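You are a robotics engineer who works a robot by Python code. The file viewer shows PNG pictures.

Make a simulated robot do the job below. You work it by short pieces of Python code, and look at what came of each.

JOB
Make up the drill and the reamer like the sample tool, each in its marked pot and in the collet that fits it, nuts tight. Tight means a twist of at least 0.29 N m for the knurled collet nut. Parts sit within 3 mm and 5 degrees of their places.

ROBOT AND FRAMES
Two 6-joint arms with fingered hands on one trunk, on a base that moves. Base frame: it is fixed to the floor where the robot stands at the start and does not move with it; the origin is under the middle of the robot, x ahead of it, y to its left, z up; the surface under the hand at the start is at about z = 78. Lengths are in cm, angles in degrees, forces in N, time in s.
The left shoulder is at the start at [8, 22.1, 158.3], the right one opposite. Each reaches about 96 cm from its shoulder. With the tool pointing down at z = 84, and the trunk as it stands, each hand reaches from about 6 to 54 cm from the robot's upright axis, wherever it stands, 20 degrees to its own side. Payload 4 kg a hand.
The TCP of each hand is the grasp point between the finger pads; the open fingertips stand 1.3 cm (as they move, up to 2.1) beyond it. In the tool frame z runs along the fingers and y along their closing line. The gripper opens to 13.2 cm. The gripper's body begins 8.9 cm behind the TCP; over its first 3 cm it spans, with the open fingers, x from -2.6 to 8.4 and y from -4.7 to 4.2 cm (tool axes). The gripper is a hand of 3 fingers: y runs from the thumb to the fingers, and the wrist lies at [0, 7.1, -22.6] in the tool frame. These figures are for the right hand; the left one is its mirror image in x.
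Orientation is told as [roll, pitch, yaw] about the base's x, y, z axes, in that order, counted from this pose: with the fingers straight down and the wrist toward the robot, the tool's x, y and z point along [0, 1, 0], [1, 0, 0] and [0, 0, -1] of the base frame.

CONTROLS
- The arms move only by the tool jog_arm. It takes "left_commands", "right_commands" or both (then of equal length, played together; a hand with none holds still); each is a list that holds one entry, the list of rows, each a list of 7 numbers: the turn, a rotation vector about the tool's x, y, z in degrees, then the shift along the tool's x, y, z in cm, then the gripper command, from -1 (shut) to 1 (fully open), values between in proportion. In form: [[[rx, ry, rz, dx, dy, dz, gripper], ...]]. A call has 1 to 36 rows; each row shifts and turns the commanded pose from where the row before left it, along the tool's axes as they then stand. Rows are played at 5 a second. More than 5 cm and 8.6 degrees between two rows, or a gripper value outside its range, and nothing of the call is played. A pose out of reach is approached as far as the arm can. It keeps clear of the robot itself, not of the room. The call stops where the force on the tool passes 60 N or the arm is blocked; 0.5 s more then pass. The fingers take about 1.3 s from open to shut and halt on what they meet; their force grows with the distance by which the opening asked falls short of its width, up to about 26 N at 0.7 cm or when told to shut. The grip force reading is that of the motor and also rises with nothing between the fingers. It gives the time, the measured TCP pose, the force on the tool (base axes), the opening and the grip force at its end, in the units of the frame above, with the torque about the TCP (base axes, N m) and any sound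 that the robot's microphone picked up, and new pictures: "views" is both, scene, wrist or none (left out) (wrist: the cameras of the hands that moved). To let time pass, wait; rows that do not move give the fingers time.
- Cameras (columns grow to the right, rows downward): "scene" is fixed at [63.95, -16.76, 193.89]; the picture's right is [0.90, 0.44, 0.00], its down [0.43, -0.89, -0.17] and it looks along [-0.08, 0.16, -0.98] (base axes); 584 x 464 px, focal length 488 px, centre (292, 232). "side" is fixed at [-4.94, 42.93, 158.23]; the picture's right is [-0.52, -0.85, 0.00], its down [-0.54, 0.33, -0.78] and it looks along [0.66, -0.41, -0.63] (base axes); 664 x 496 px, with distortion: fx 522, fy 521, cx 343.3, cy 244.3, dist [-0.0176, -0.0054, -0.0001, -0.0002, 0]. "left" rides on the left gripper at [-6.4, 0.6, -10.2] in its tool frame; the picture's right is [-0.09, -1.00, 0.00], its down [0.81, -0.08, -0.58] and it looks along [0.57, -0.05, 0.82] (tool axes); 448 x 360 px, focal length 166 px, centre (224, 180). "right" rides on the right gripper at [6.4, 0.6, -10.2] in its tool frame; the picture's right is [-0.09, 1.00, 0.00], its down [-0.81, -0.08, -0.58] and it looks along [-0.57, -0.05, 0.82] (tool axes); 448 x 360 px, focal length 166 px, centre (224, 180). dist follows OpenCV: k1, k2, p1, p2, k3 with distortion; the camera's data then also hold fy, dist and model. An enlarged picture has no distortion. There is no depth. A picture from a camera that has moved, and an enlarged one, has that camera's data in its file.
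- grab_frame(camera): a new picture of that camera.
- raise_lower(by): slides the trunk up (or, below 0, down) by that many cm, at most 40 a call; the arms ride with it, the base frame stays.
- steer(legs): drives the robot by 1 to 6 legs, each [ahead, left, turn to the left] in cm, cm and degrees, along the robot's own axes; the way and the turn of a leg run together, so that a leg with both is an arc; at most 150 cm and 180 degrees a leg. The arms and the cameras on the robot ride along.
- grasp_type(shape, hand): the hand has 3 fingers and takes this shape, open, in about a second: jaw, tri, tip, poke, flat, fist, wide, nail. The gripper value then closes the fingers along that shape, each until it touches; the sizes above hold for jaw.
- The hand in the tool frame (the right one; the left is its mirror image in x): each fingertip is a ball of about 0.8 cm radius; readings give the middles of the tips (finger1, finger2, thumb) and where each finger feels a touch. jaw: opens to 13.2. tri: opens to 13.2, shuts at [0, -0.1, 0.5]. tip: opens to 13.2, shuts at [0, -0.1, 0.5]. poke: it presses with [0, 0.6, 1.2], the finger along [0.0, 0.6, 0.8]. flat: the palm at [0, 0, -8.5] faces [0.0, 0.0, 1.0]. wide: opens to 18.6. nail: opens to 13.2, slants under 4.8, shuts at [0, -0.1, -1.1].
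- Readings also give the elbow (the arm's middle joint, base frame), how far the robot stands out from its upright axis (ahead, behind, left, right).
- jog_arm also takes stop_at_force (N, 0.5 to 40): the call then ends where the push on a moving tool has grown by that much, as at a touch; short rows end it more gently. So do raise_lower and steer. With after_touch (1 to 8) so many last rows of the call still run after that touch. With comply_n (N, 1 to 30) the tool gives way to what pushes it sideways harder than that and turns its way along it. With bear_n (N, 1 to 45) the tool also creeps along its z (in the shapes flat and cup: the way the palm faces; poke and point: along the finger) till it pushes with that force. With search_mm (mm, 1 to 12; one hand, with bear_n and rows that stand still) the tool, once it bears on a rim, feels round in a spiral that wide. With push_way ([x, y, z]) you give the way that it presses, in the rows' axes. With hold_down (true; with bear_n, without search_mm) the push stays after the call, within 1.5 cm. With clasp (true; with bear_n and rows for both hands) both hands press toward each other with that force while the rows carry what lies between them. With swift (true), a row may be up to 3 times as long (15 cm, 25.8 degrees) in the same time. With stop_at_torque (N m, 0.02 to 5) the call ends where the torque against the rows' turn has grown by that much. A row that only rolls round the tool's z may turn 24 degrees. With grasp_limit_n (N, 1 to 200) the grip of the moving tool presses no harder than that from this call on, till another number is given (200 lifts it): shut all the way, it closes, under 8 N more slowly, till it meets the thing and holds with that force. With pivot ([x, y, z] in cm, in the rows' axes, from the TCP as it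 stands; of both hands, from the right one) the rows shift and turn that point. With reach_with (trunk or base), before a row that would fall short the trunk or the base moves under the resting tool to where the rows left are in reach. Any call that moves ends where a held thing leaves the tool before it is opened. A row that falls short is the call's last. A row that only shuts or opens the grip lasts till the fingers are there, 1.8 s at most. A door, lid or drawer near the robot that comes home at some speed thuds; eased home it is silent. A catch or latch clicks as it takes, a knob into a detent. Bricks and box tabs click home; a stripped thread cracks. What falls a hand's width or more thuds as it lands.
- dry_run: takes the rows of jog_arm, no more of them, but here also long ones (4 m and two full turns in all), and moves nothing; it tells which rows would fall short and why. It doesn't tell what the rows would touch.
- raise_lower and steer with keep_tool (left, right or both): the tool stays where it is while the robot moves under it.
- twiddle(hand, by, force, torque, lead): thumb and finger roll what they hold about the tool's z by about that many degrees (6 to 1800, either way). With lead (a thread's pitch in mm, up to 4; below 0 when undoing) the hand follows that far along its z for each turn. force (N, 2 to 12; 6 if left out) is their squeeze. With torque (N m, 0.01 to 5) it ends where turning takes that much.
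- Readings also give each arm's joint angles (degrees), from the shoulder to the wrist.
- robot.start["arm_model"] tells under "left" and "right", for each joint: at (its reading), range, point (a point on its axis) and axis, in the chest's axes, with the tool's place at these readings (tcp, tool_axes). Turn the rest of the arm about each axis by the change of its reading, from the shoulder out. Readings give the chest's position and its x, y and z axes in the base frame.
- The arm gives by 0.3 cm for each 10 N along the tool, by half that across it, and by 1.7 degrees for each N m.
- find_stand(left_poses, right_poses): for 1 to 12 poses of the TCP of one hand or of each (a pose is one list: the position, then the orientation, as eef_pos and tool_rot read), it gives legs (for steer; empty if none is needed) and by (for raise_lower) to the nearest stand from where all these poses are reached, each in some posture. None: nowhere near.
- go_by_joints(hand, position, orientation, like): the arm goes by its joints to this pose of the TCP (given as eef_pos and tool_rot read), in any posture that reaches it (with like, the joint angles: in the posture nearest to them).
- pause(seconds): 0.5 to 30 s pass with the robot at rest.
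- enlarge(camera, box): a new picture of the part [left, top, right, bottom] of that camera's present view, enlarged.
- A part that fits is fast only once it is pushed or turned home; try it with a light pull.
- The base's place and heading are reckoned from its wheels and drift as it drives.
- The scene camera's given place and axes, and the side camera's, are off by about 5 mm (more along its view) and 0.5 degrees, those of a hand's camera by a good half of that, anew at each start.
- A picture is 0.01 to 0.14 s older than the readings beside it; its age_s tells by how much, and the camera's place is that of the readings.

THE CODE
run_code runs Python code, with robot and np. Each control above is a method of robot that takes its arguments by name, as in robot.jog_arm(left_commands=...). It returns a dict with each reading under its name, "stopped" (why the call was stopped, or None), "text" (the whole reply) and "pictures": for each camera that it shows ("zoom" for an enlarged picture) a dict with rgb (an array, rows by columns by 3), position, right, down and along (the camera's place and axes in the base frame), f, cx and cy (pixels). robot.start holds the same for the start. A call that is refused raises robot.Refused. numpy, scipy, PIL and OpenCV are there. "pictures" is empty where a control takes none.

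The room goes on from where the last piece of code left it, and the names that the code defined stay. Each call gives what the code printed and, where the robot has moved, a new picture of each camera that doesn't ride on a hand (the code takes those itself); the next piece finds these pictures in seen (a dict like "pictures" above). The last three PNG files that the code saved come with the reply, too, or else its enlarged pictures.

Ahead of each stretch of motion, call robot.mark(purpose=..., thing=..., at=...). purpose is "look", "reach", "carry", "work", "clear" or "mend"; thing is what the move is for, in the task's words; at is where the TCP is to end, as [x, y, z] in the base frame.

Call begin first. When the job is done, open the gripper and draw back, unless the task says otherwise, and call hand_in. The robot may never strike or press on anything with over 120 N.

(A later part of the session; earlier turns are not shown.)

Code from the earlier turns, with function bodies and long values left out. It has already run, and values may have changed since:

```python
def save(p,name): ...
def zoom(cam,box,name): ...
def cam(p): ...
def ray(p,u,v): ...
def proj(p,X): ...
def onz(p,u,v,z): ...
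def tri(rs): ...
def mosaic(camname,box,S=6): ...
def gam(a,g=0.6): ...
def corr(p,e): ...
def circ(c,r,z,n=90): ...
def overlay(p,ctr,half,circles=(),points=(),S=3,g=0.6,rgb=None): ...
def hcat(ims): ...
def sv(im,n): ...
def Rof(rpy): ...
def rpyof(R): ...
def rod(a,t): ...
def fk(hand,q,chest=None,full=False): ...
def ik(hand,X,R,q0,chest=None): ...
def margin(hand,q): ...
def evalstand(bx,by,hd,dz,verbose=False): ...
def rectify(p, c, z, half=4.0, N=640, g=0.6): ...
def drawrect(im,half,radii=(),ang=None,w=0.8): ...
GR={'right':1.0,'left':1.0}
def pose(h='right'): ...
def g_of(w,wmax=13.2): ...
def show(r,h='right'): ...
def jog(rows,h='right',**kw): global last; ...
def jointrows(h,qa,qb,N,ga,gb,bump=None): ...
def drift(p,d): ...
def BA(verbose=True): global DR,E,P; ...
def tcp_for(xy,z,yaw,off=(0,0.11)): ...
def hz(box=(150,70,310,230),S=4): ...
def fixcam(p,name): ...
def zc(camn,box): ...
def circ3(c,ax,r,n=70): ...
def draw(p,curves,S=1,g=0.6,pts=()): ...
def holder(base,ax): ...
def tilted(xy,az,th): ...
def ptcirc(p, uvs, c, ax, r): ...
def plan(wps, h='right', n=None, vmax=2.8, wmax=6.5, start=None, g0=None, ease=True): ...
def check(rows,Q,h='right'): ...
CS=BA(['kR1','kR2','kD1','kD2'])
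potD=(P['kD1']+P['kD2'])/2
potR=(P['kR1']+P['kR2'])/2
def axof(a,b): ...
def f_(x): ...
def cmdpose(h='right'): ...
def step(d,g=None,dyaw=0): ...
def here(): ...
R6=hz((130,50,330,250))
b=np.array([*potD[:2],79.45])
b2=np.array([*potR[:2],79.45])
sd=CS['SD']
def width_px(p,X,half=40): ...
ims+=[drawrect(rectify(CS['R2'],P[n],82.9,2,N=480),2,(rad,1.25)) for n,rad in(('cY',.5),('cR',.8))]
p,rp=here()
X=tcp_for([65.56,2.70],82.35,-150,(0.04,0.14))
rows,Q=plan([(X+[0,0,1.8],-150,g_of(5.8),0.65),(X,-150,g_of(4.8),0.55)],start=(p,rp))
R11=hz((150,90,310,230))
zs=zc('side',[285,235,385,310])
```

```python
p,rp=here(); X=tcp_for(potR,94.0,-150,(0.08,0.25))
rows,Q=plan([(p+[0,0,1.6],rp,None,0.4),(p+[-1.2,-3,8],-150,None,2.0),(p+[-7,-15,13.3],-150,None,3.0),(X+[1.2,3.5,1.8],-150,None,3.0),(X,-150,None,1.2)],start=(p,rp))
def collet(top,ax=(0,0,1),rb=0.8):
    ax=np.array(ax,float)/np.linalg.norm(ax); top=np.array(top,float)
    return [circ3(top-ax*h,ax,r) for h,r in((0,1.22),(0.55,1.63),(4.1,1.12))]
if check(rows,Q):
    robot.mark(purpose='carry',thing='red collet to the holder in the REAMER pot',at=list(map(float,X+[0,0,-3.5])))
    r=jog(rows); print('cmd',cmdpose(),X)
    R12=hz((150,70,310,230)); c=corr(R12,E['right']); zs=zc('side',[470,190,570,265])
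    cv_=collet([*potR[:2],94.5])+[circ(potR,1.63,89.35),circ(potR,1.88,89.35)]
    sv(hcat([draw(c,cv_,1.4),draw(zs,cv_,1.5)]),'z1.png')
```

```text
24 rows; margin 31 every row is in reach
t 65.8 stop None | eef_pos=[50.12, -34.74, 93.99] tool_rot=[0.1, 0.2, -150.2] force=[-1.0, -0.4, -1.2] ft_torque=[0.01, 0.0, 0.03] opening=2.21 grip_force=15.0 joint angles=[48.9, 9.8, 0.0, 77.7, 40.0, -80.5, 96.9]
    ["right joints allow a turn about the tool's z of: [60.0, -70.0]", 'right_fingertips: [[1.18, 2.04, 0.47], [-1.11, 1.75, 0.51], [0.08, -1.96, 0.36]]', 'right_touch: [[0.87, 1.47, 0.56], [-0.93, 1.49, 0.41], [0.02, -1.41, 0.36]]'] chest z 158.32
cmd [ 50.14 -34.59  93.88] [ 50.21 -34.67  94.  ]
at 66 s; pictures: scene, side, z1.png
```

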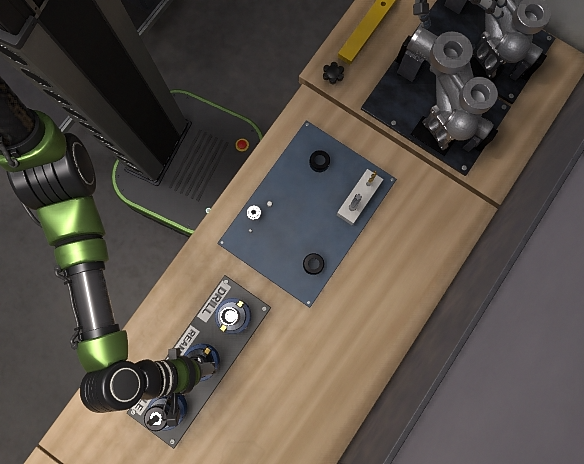

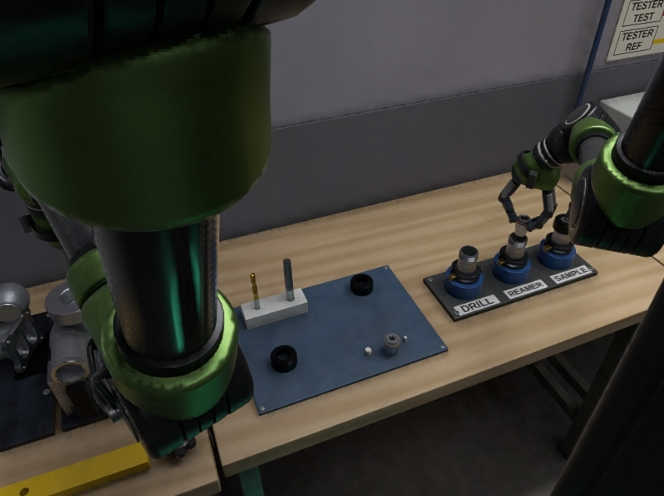

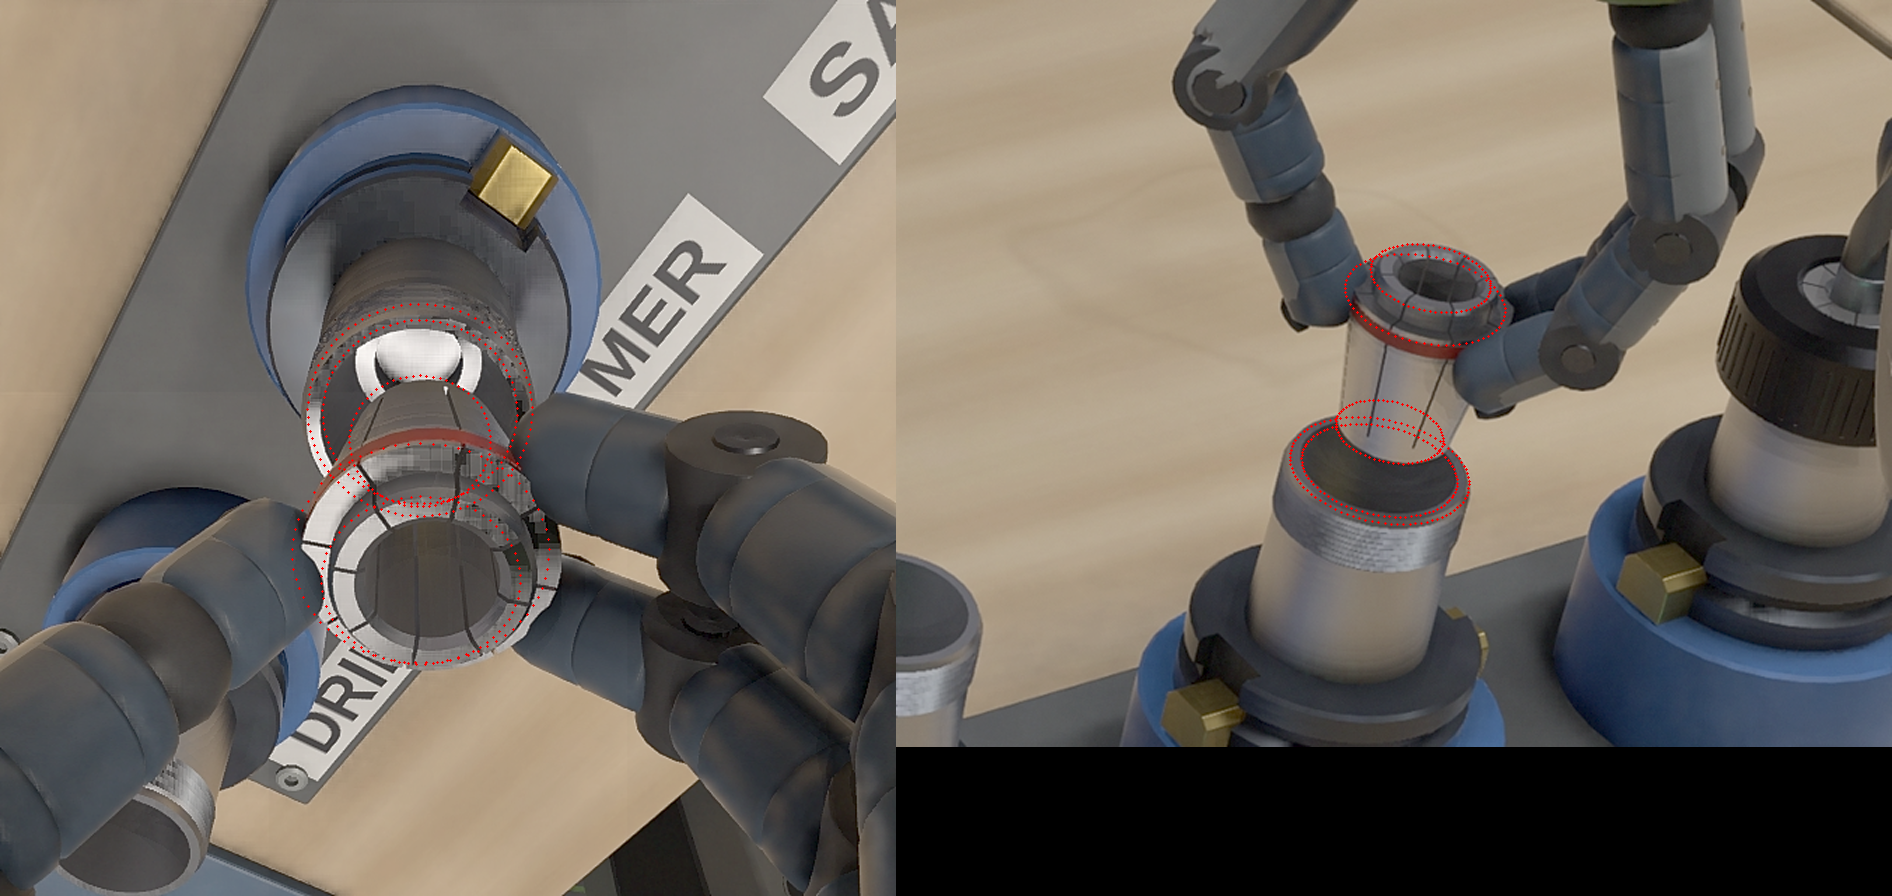

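```python
p,rp=here(); d=np.array([0.05,0.03,0])
rows,Q=plan([(p+d+[0,0,-2.8],rp,None,0.5),(p+d+[0,0,-3.8],rp,None,0.2)],start=(p,rp))
r=jog(rows,stop_at_force=4)
zs=zc('side',[470,200,570,275]); R6=hz((150,70,310,230))
sv(hcat([gam(zs['rgb']),gam(R6['rgb'])]),'z1.png')
```

```text
t 68.2 stop stopped in row 9 (right hand): the force on the tool changed by as much as was asked; the commanded pose now lies on the row's line, as far along as the tool got | eef_pos=[50.31, -34.76, 90.89] tool_rot=[0.1, 0.0, -150.2] force=[0.0, 0.3, 0.6] ft_torque=[-0.04, 0.03, 0.01] opening=2.21 grip_force=15.5 joint angles=[48.6, 10.9, 0.0, 71.0, 40.6, -76.1, 93.5]
    ["right joints allow a turn about the tool's z of: [60.0, -280.0]", "stopped in row 9 (right hand): the force on the tool changed by as much as was asked; the commanded pose now lies on the row's line, as far along as the tool got", 'right_fingertips: [[1.18, 2.04, 0.47], [-1.11, 1.75, 0.51], [0.08, -1.96, 0.36]]', 'right_touch: [[0.85, 1.57, 0.57], [-0.92, 1.39, 0.51], [-0.04, -1.4, 0.33]]'] chest z 158.32
at 68 s; pictures: scene, side, z1.png
```

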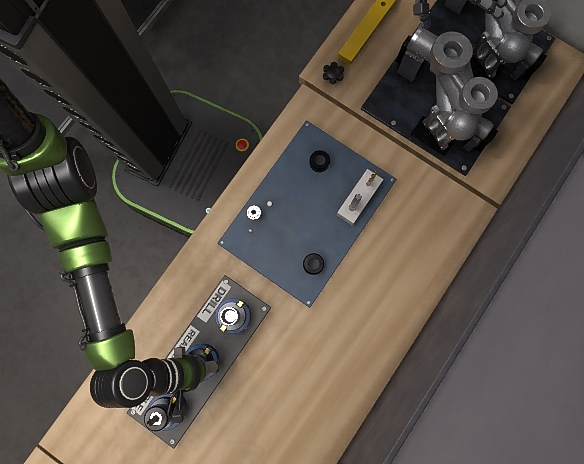

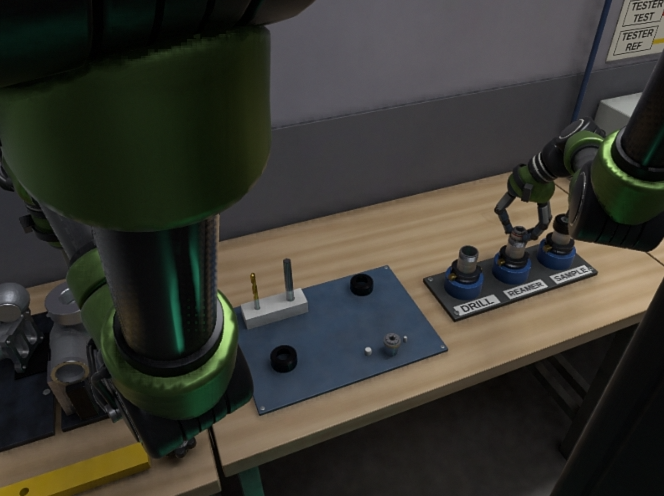

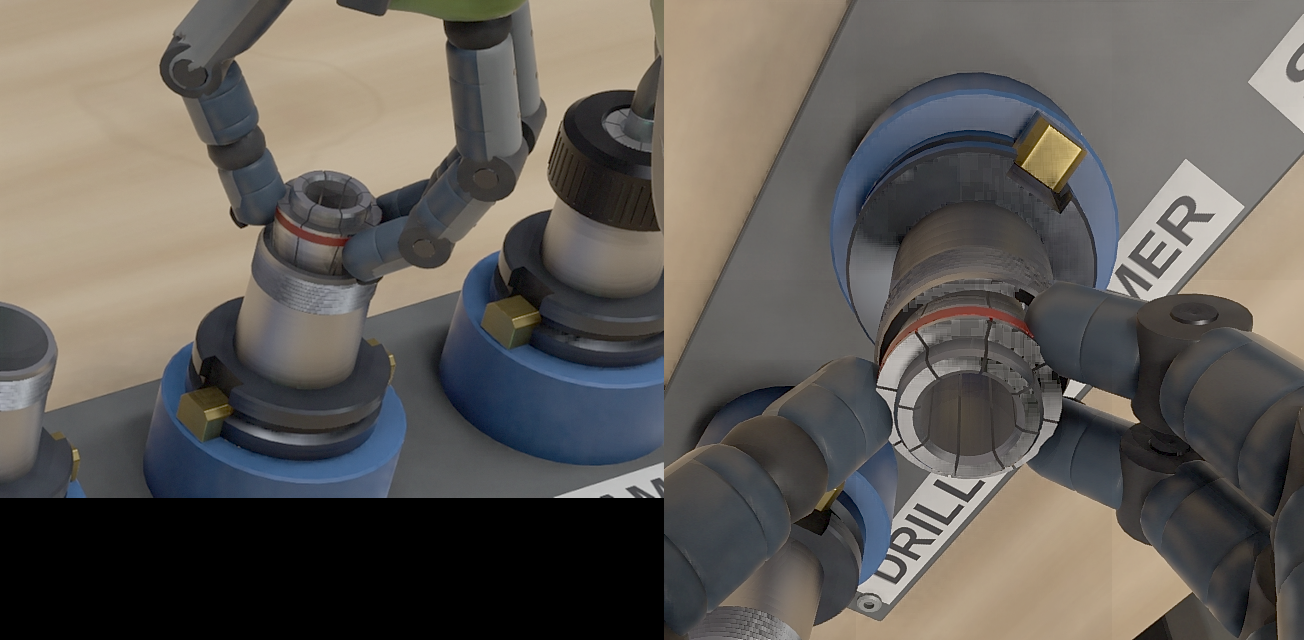

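```python
p,rp=here()
robot.mark(purpose='clear',thing='red collet',at=list(map(float,p+[0,0,2.5])))
r=jog([[0,0,0,0,0,0,g_of(3.4)],[0,0,0,0,0,0,g_of(5.6)]])
zs=zc('side',[470,200,570,275]); R6=hz((150,70,310,230)); c=corr(R6,E['right'])
cv_=collet([*potR[:2],90.45])[:2]
sv(hcat([draw(zs,cv_),draw(c,cv_)]),'z1.png')
```

```text
t 69.9 stop None | eef_pos=[50.28, -34.75, 90.91] tool_rot=[0.2, 0.1, -150.2] force=[0.2, 0.3, -0.1] ft_torque=[-0.02, 0.03, -0.02] opening=5.49 grip_force=0.1 joint angles=[48.7, 10.9, 0.0, 71.0, 40.7, -76.1, 93.5]
    ["right joints allow a turn about the tool's z of: [60.0, -280.0]", 'right_mean force: [0.05, 0.12, -0.06]', 'right_fingertips: [[1.21, 3.53, 0.52], [-1.21, 3.5, 0.51], [0.04, -3.73, 0.41]]'] chest z 158.32
at 70 s; pictures: scene, side, z1.png
```

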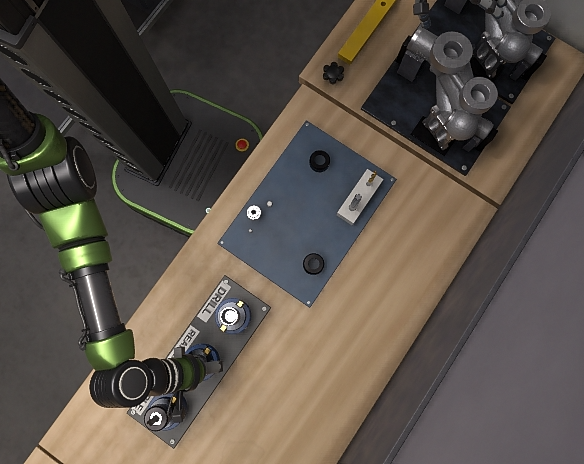

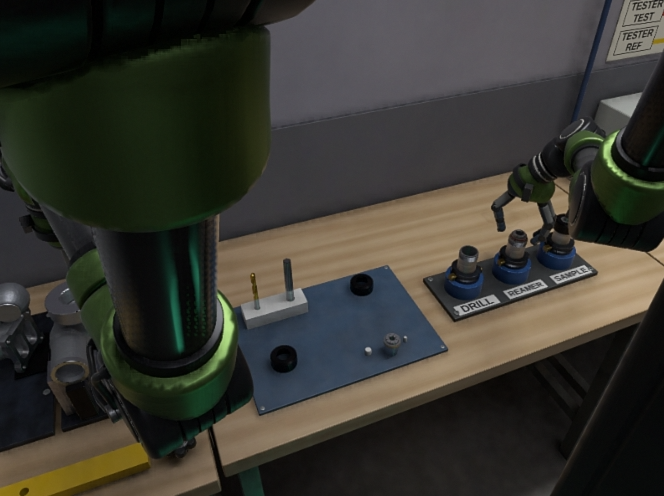

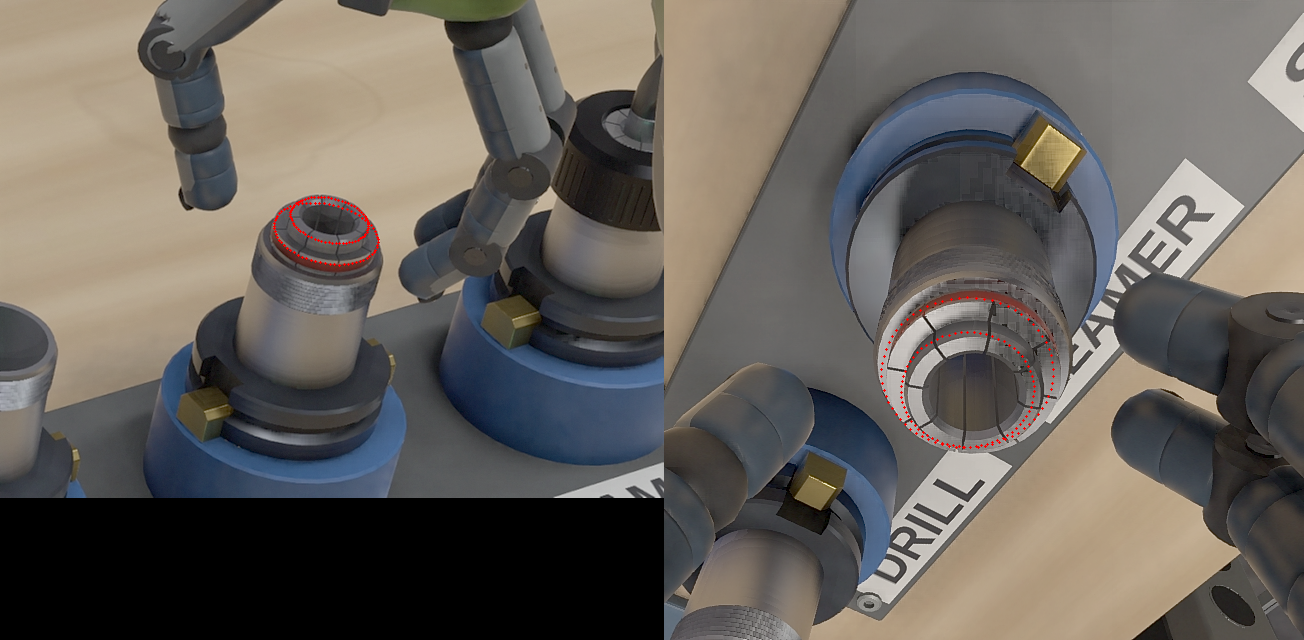

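```python
RC=R6  # view of the seated red collet
p,rp=here(); X=tcp_for(P['cY'][:2]+[-0.03,-0.03],82.35,-140,(0.06,0.16))
rows,Q=plan([(p+[0,0,2.0],rp,None,0.9),(p+[-0.8,5,3.3],-149,g_of(6),2.2),([47.3,-12,93],-144,g_of(6.4),3.2),(X+[0.1,-2,6.5],-140,None,2.4),(X+[0,0,3.4],-140,g_of(6.4),1.2),(X+[0,0,1.6],-140,g_of(5.8),0.65),(X,-140,g_of(4.8),0.55)],start=(p,rp))
if check(rows,Q):
    robot.mark(purpose='reach',thing='yellow collet',at=list(map(float,X)))
    r=jog(rows); print('cmd',cmdpose(),X)
    R13=hz((140,70,320,230)); c=corr(R13,E['right']); h=P['cY']
    sv(hcat([gam(R13['rgb']),drawrect(rectify(c,h,h[2],2.5,g=.6),2.5,(.6,1.22))]),'z1.png')
```

```text
25 rows; margin 35 every row is in reach
t 75.5 stop None | eef_pos=[45.66, 1.29, 82.54] tool_rot=[-0.1, 0.0, -140.2] force=[0.0, 0.2, -0.2] ft_torque=[-0.01, 0.05, 0.0] opening=4.77 grip_force=0.0 joint angles=[-3.7, -13.1, 0.0, 82.1, 35.8, -40.7, 122.3]
    ["right joints allow a turn about the tool's z of: [20.0, -320.0]", 'right_fingertips: [[1.21, 3.21, 0.54], [-1.23, 3.3, 0.58], [0.06, -3.33, 0.36]]'] chest z 158.36
cmd [45.77  1.29 82.49] [45.81  1.19 82.35]
at 76 s; pictures: scene, side, z1.png
```

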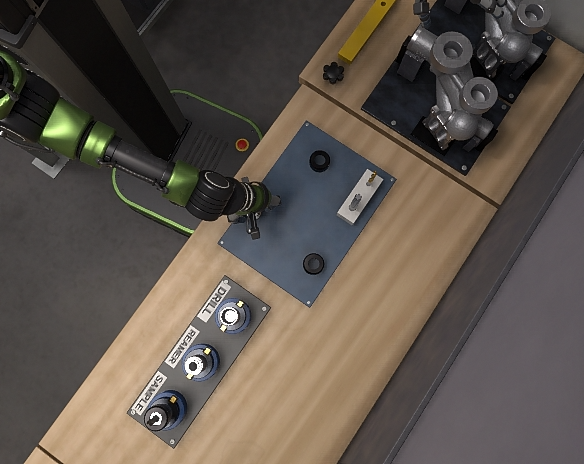

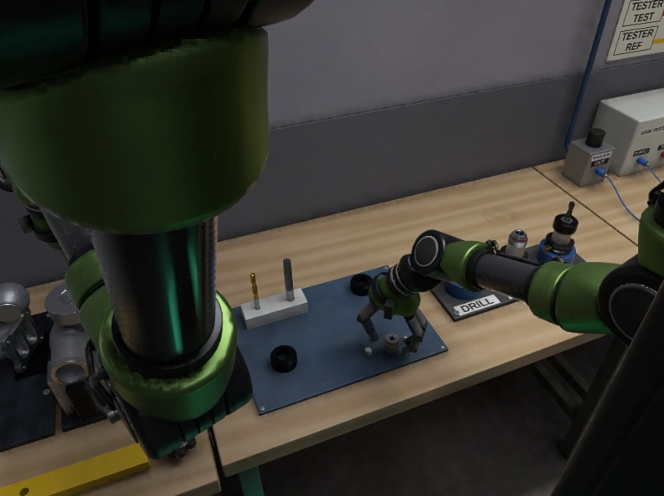

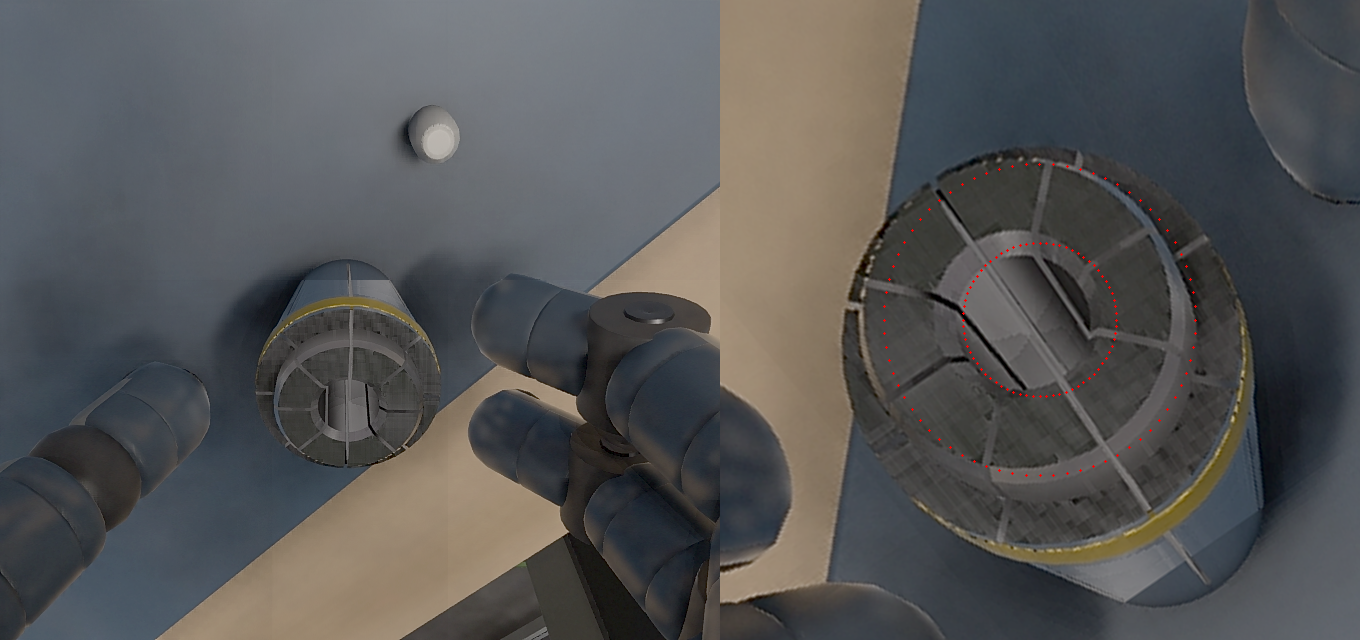

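```python
r=jog([step([0,0,-0.1],g_of(4.0)),[0,0,0,0,0,0,-1]])
if 1.9<r['right_opening']<2.9 and not r['stopped']:
    p,rp=here(); X=tcp_for(potD,94.0,-140,(0.08,0.2))
    rows,Q=plan([(p+[0,0,1.6],rp,None,0.4),(p+[0.6,-2.5,8],-140,None,2.0),(p+[2.6,-10,13],-140,None,2.8),(X+[-0.8,3,1.6],-140,None,2.8),(X,-140,None,1.2)],start=(p,rp))
    if check(rows,Q):
        robot.mark(purpose='carry',thing='yellow collet to the holder in the DRILL pot',at=list(map(float,X+[0,0,-3.1])))
        r=jog(rows); print('cmd',cmdpose(),X)
        R14=hz((150,70,310,230)); c=corr(R14,E['right']); zs=zc('side',[425,205,525,280])
        cv_=collet([*potD[:2],94.5])+[circ(potD,1.63,89.35),circ(potD,1.88,89.35)]
        sv(hcat([draw(c,cv_,1.4),draw(zs,cv_,1.5)]),'z1.png')
```

```text
t 77.3 stop None | eef_pos=[45.68, 1.27, 82.4] tool_rot=[-0.2, -0.1, -140.2] force=[-0.2, -0.1, -0.8] ft_torque=[0.01, 0.0, 0.01] opening=2.4 grip_force=10.3 joint angles=[-3.7, -13.2, 0.0, 81.9, 35.9, -40.5, 122.1]
    ["right joints allow a turn about the tool's z of: [20.0, -320.0]", 'right_fingertips: [[1.16, 2.17, 0.51], [-1.23, 1.79, 0.58], [-0.07, -2.01, 0.47]]', 'right_touch: [[1.01, 1.7, 0.53], [-0.86, 1.32, 0.35], [0.13, -1.37, 0.42]]'] chest z 158.36
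19 rows; margin 35 every row is in reach
t 81.6 stop None | eef_pos=[52.2, -21.97, 93.81] tool_rot=[-0.1, 0.1, -139.6] force=[-0.6, 0.2, -1.3] ft_torque=[0.03, -0.03, 0.01] opening=2.39 grip_force=15.3 joint angles=[34.3, 1.2, 0.0, 87.9, 39.2, -79.4, 101.4]
    ["right joints allow a turn about the tool's z of: [60.0, -60.0]", 'right_fingertips: [[1.16, 2.11, 0.55], [-1.23, 1.67, 0.45], [-0.07, -2.01, 0.47]]', 'right_touch: [[1.01, 1.61, 0.52], [-0.81, 1.15, 0.42], [0.26, -1.51, 0.4]]'] chest z 158.28
cmd [ 52.21 -22.15  93.92] [ 52.07 -22.25  94.  ]
at 82 s; pictures: scene, side, z1.png
```

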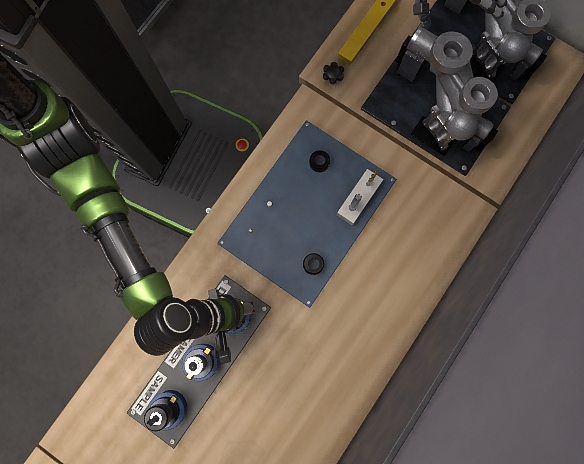

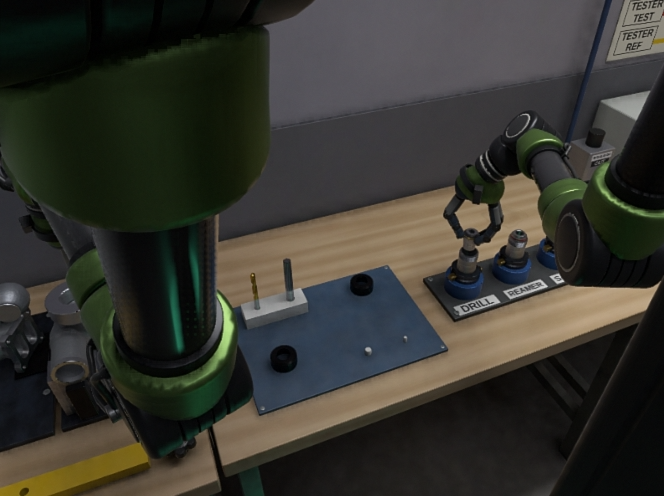

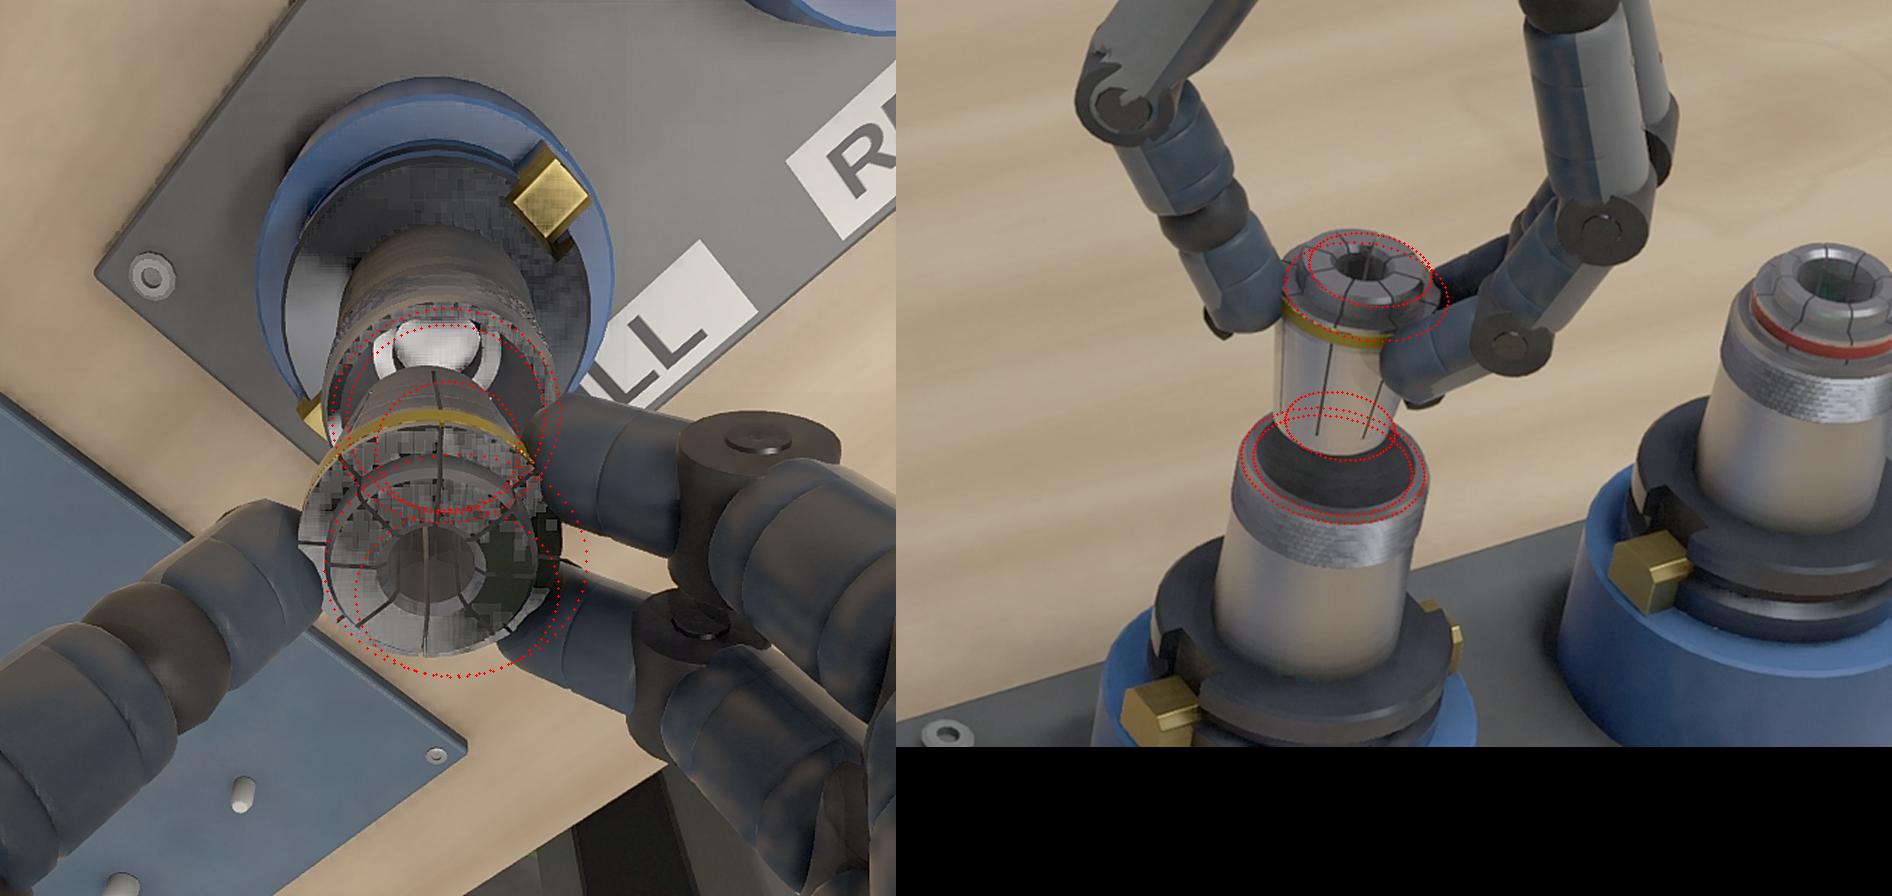

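```python
p,rp=here(); d=Rof(rp)@[-0.1,0.18,0]
rows,Q=plan([(p+d+[0,0,-1.0],rp,None,0.5),(p+d+[0,0,-2.6],rp,None,0.5),(p+d+[0,0,-3.3],rp,None,0.2)],start=(p,rp))
r=jog(rows,stop_at_force=4)
if r['right_eef_pos'][2]<91.2:
    robot.mark(purpose='clear',thing='yellow collet',at=list(map(float,pose()[0]+[0,0,2.5])))
    r=jog([[0,0,0,0,0,0,g_of(3.4)],[0,0,0,0,0,0,g_of(5.6)]])
zs=zc('side',[440,205,540,280]); YC=hz((150,70,310,230)); c=corr(YC,E['right'])
cv_=collet([*potD[:2],90.45])[:2]
sv(hcat([draw(zs,cv_+collet([*potR[:2],90.45])[:2],1.5),draw(c,cv_)]),'z1.png')
```

```text
t 84.1 stop stopped in row 10 (right hand): the force on the tool changed by as much as was asked; the commanded pose now lies on the row's line, as far along as the tool got | eef_pos=[51.97, -22.27, 90.86] tool_rot=[0.0, 0.0, -139.6] force=[-0.3, 0.2, -1.1] ft_torque=[-0.01, 0.0, 0.0] opening=2.4 grip_force=14.5 joint angles=[34.6, 1.7, 0.0, 82.2, 39.9, -75.6, 97.7]
    ["right joints allow a turn about the tool's z of: [60.0, -80.0]", "stopped in row 10 (right hand): the force on the tool changed by as much as was asked; the commanded pose now lies on the row's line, as far along as the tool got", 'right_fingertips: [[1.16, 2.11, 0.55], [-1.23, 1.61, 0.36], [-0.07, -2.01, 0.47]]', 'right_touch: [[0.87, 1.65, 0.52], [-0.8, 1.21, 0.4], [0.21, -1.42, 0.35]]'] chest z 158.28
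t 85.7 stop None | eef_pos=[51.85, -22.05, 90.78] tool_rot=[0.0, 0.1, -139.6] force=[0.3, 0.2, 0.2] ft_torque=[0.02, -0.02, 0.0] opening=5.44 grip_force=0.1 joint angles=[34.5, 1.7, 0.0, 82.1, 40.0, -75.4, 97.7]
    ["right joints allow a turn about the tool's z of: [60.0, -80.0]", 'right_mean force: [-0.03, -0.09, -0.03]', 'right_fingertips: [[1.2, 3.5, 0.5], [-1.15, 3.55, 0.64], [0.0, -3.62, 0.43]]'] chest z 158.28
at 86 s; pictures: scene, side, z1.png
```

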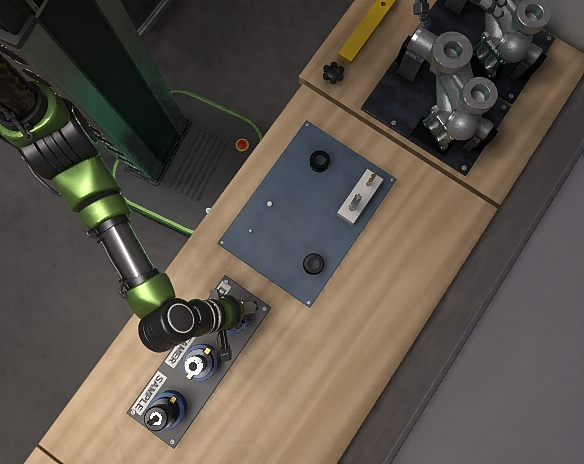

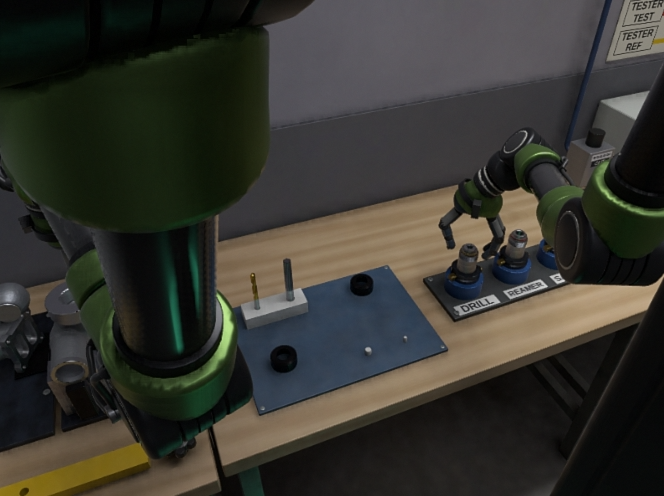

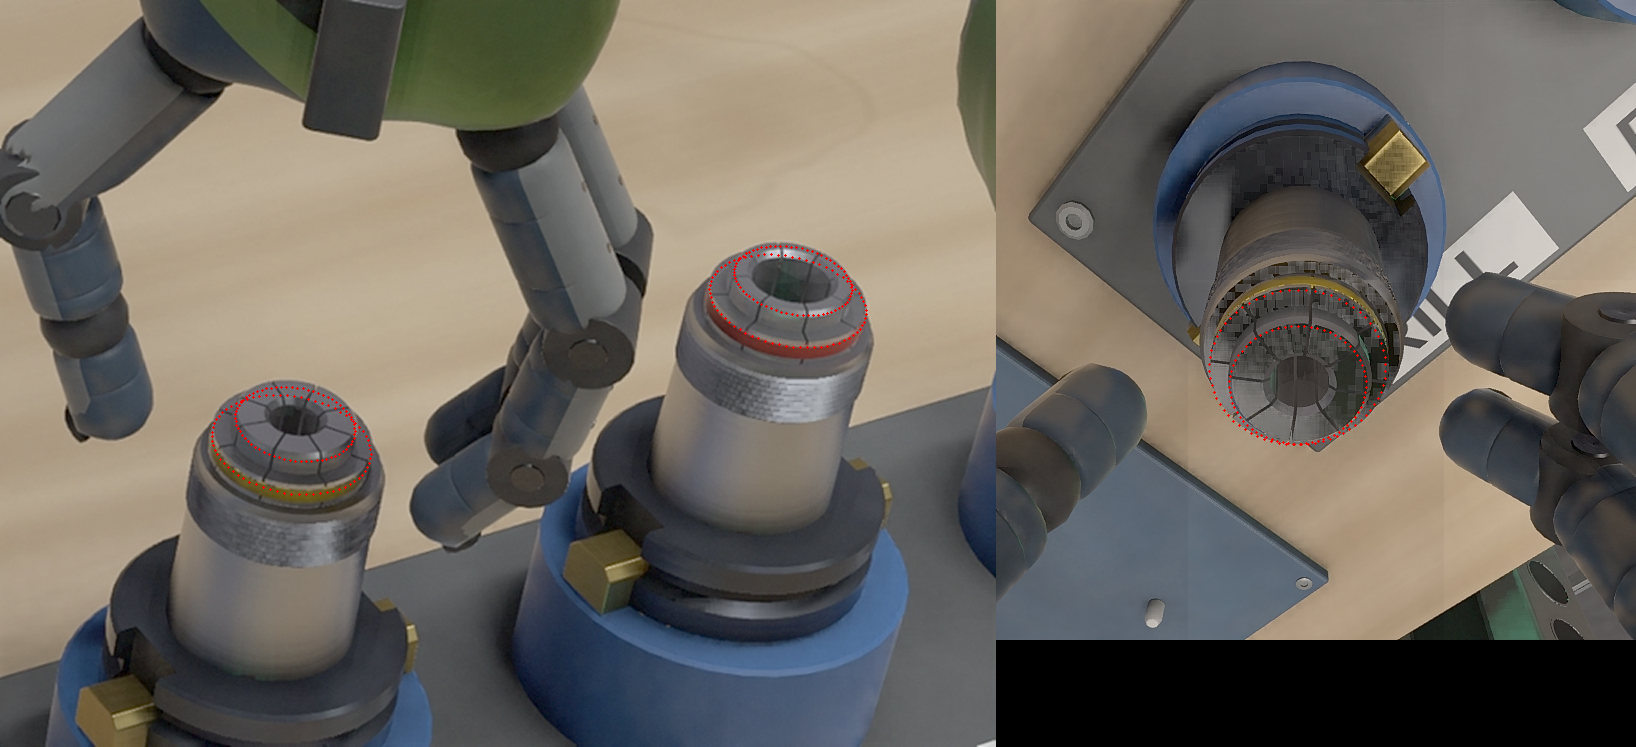

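```python
r=robot.grasp_type(shape='tip',hand='right'); last=r; GR['right']=1.0; show(r)
p,rp=here(); X=np.array([*P['ream'][:2],95.2])
rows,Q=plan([(p+[0,0,2.0],rp,0.8,0.9),(p+[2,5,4.8],-139,g_of(10),2.2),(X+[-1.5,-4,1.6],-136,g_of(5),3.2),(X,-135,g_of(4.2),1.4)],start=(p,rp))
if check(rows,Q):
    robot.mark(purpose='reach',thing='reamer',at=list(map(float,X+[0,0,-5.5])))
    r=jog(rows); print('cmd',cmdpose(),X)
    R15=hz((90,50,360,290)); c=corr(R15,E['right']); h=P['ream']; zs=zc('side',[235,190,365,320])
    cv_=[circ(h,.8,h[2]),circ(h,.8,81.7)]
    sv(hcat([draw(c,cv_),draw(zs,cv_,1.5)]),'z1.png')
```

```text
t 86.5 stop None | eef_pos=[51.85, -22.05, 90.78] tool_rot=[0.0, 0.1, -139.6] force=[0.1, 0.5, -0.6] ft_torque=[-0.02, 0.02, 0.04] opening=13.03 grip_force=0.1 joint angles=[34.5, 1.7, 0.0, 82.1, 40.0, -75.4, 97.7]
    ['right_fingertips: [[1.24, 7.27, 0.52], [-1.3, 7.35, 0.52], [0.02, -7.44, 0.41]]'] chest z 158.28
18 rows; margin 30 every row is in reach
t 91.3 stop None | eef_pos=[66.25, 12.24, 95.16] tool_rot=[0.2, 0.2, -135.3] force=[-0.4, -0.9, 0.1] ft_torque=[-0.02, -0.01, 0.02] opening=4.22 grip_force=0.1 joint angles=[-14.6, 15.9, 0.0, 71.4, 23.5, -53.4, 141.5]
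    ["right joints allow a turn about the tool's z of: [20.0, -110.0]", 'right_fingertips: [[1.22, 2.95, 0.53], [-1.2, 2.79, 0.45], [-0.01, -3.04, 0.46]]'] chest z 158.22
cmd [66.24 12.3  95.22] [66.2  12.33 95.2 ]
at 91 s; pictures: scene, side
```

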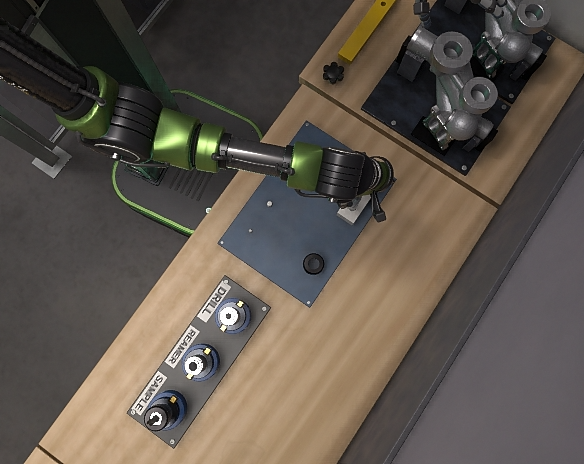

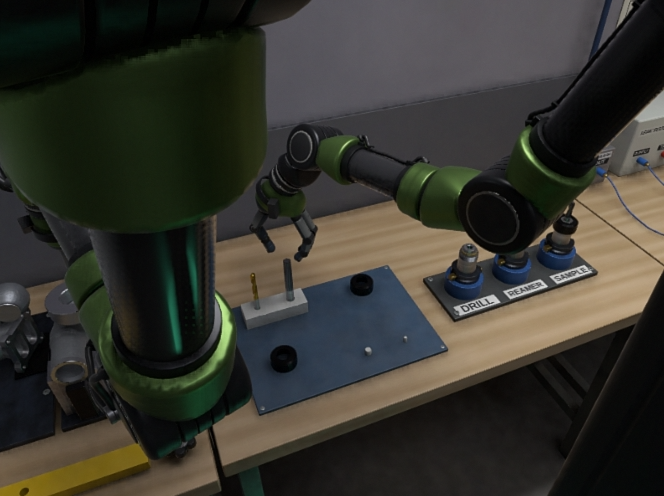

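View /workdir/runs/start0/z1.png

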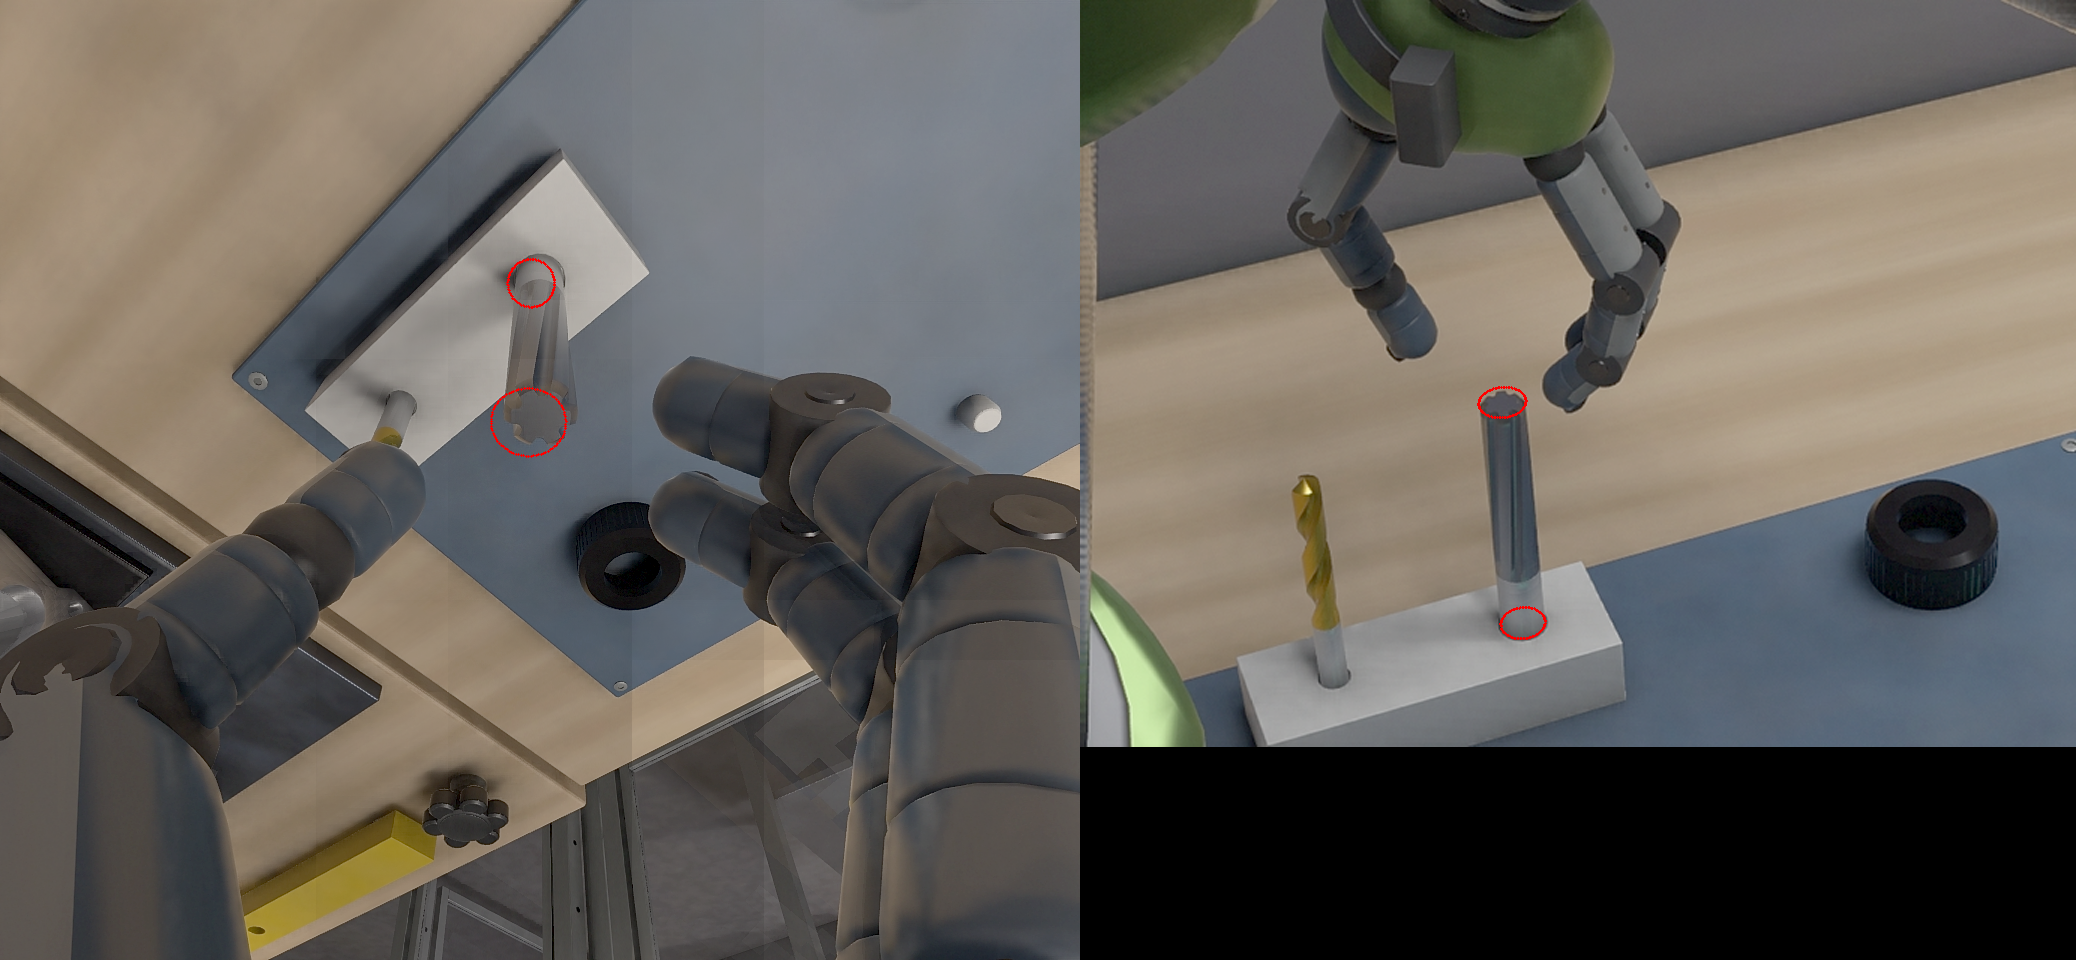

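```python
def intool(X):
    p,rp=pose(); return Rof(rp).T@(np.array(X)-p)
c=corr(R15,E['right']); top=onz(c,541,419,P['ream'][2]); base=onz(c,539,278,81.7); print(top,base,intool(top),intool(base))
p,rp=here(); pm=pose()[0]; ctr=(top+base)/2
X=tcp_for(ctr,88.0,-135,(0.0,0.26)); d=X-pm; print(d)
rows,Q=plan([(p+d+[0,0,2.5],-135,g_of(4.0),0.7),(p+d,-135,g_of(3.0),0.6)],start=(p,rp))
r=jog(rows,stop_at_force=6)
R16=hz((150,60,310,260)); c=corr(R16,E['right']); zs=zc('side',[235,215,345,315])
p,rp=pose(); a=p+Rof(rp)@[0,0.26,0]
cv_=[circ(a,.8,P['ream'][2]),circ(a,.8,81.7),circ(a,.8,87.5)]
sv(hcat([draw(c,cv_),draw(zs,cv_,1.5)]),'z1.png')
```

```text
[66.06 12.09 92.26] [66.12 12.01 81.7 ] [-0.03  0.25  2.9 ] [ 0.02  0.3  13.46]
[ 0.02 -0.01 -7.16]
t 94.8 stop None | eef_pos=[66.2, 12.46, 88.06] tool_rot=[0.1, 0.0, -134.6] force=[0.6, -0.4, 0.1] ft_torque=[-0.02, 0.0, -0.01] opening=2.79 grip_force=0.0 joint angles=[-14.7, 20.0, 0.0, 53.1, 29.7, -41.0, 132.3]
    ["right joints allow a turn about the tool's z of: [20.0, -50.0]", 'right_fingertips: [[1.19, 2.25, 0.63], [-1.24, 2.22, 0.55], [-0.03, -2.44, 0.4]]'] chest z 158.22
at 95 s; pictures: scene, side, z1.png
```

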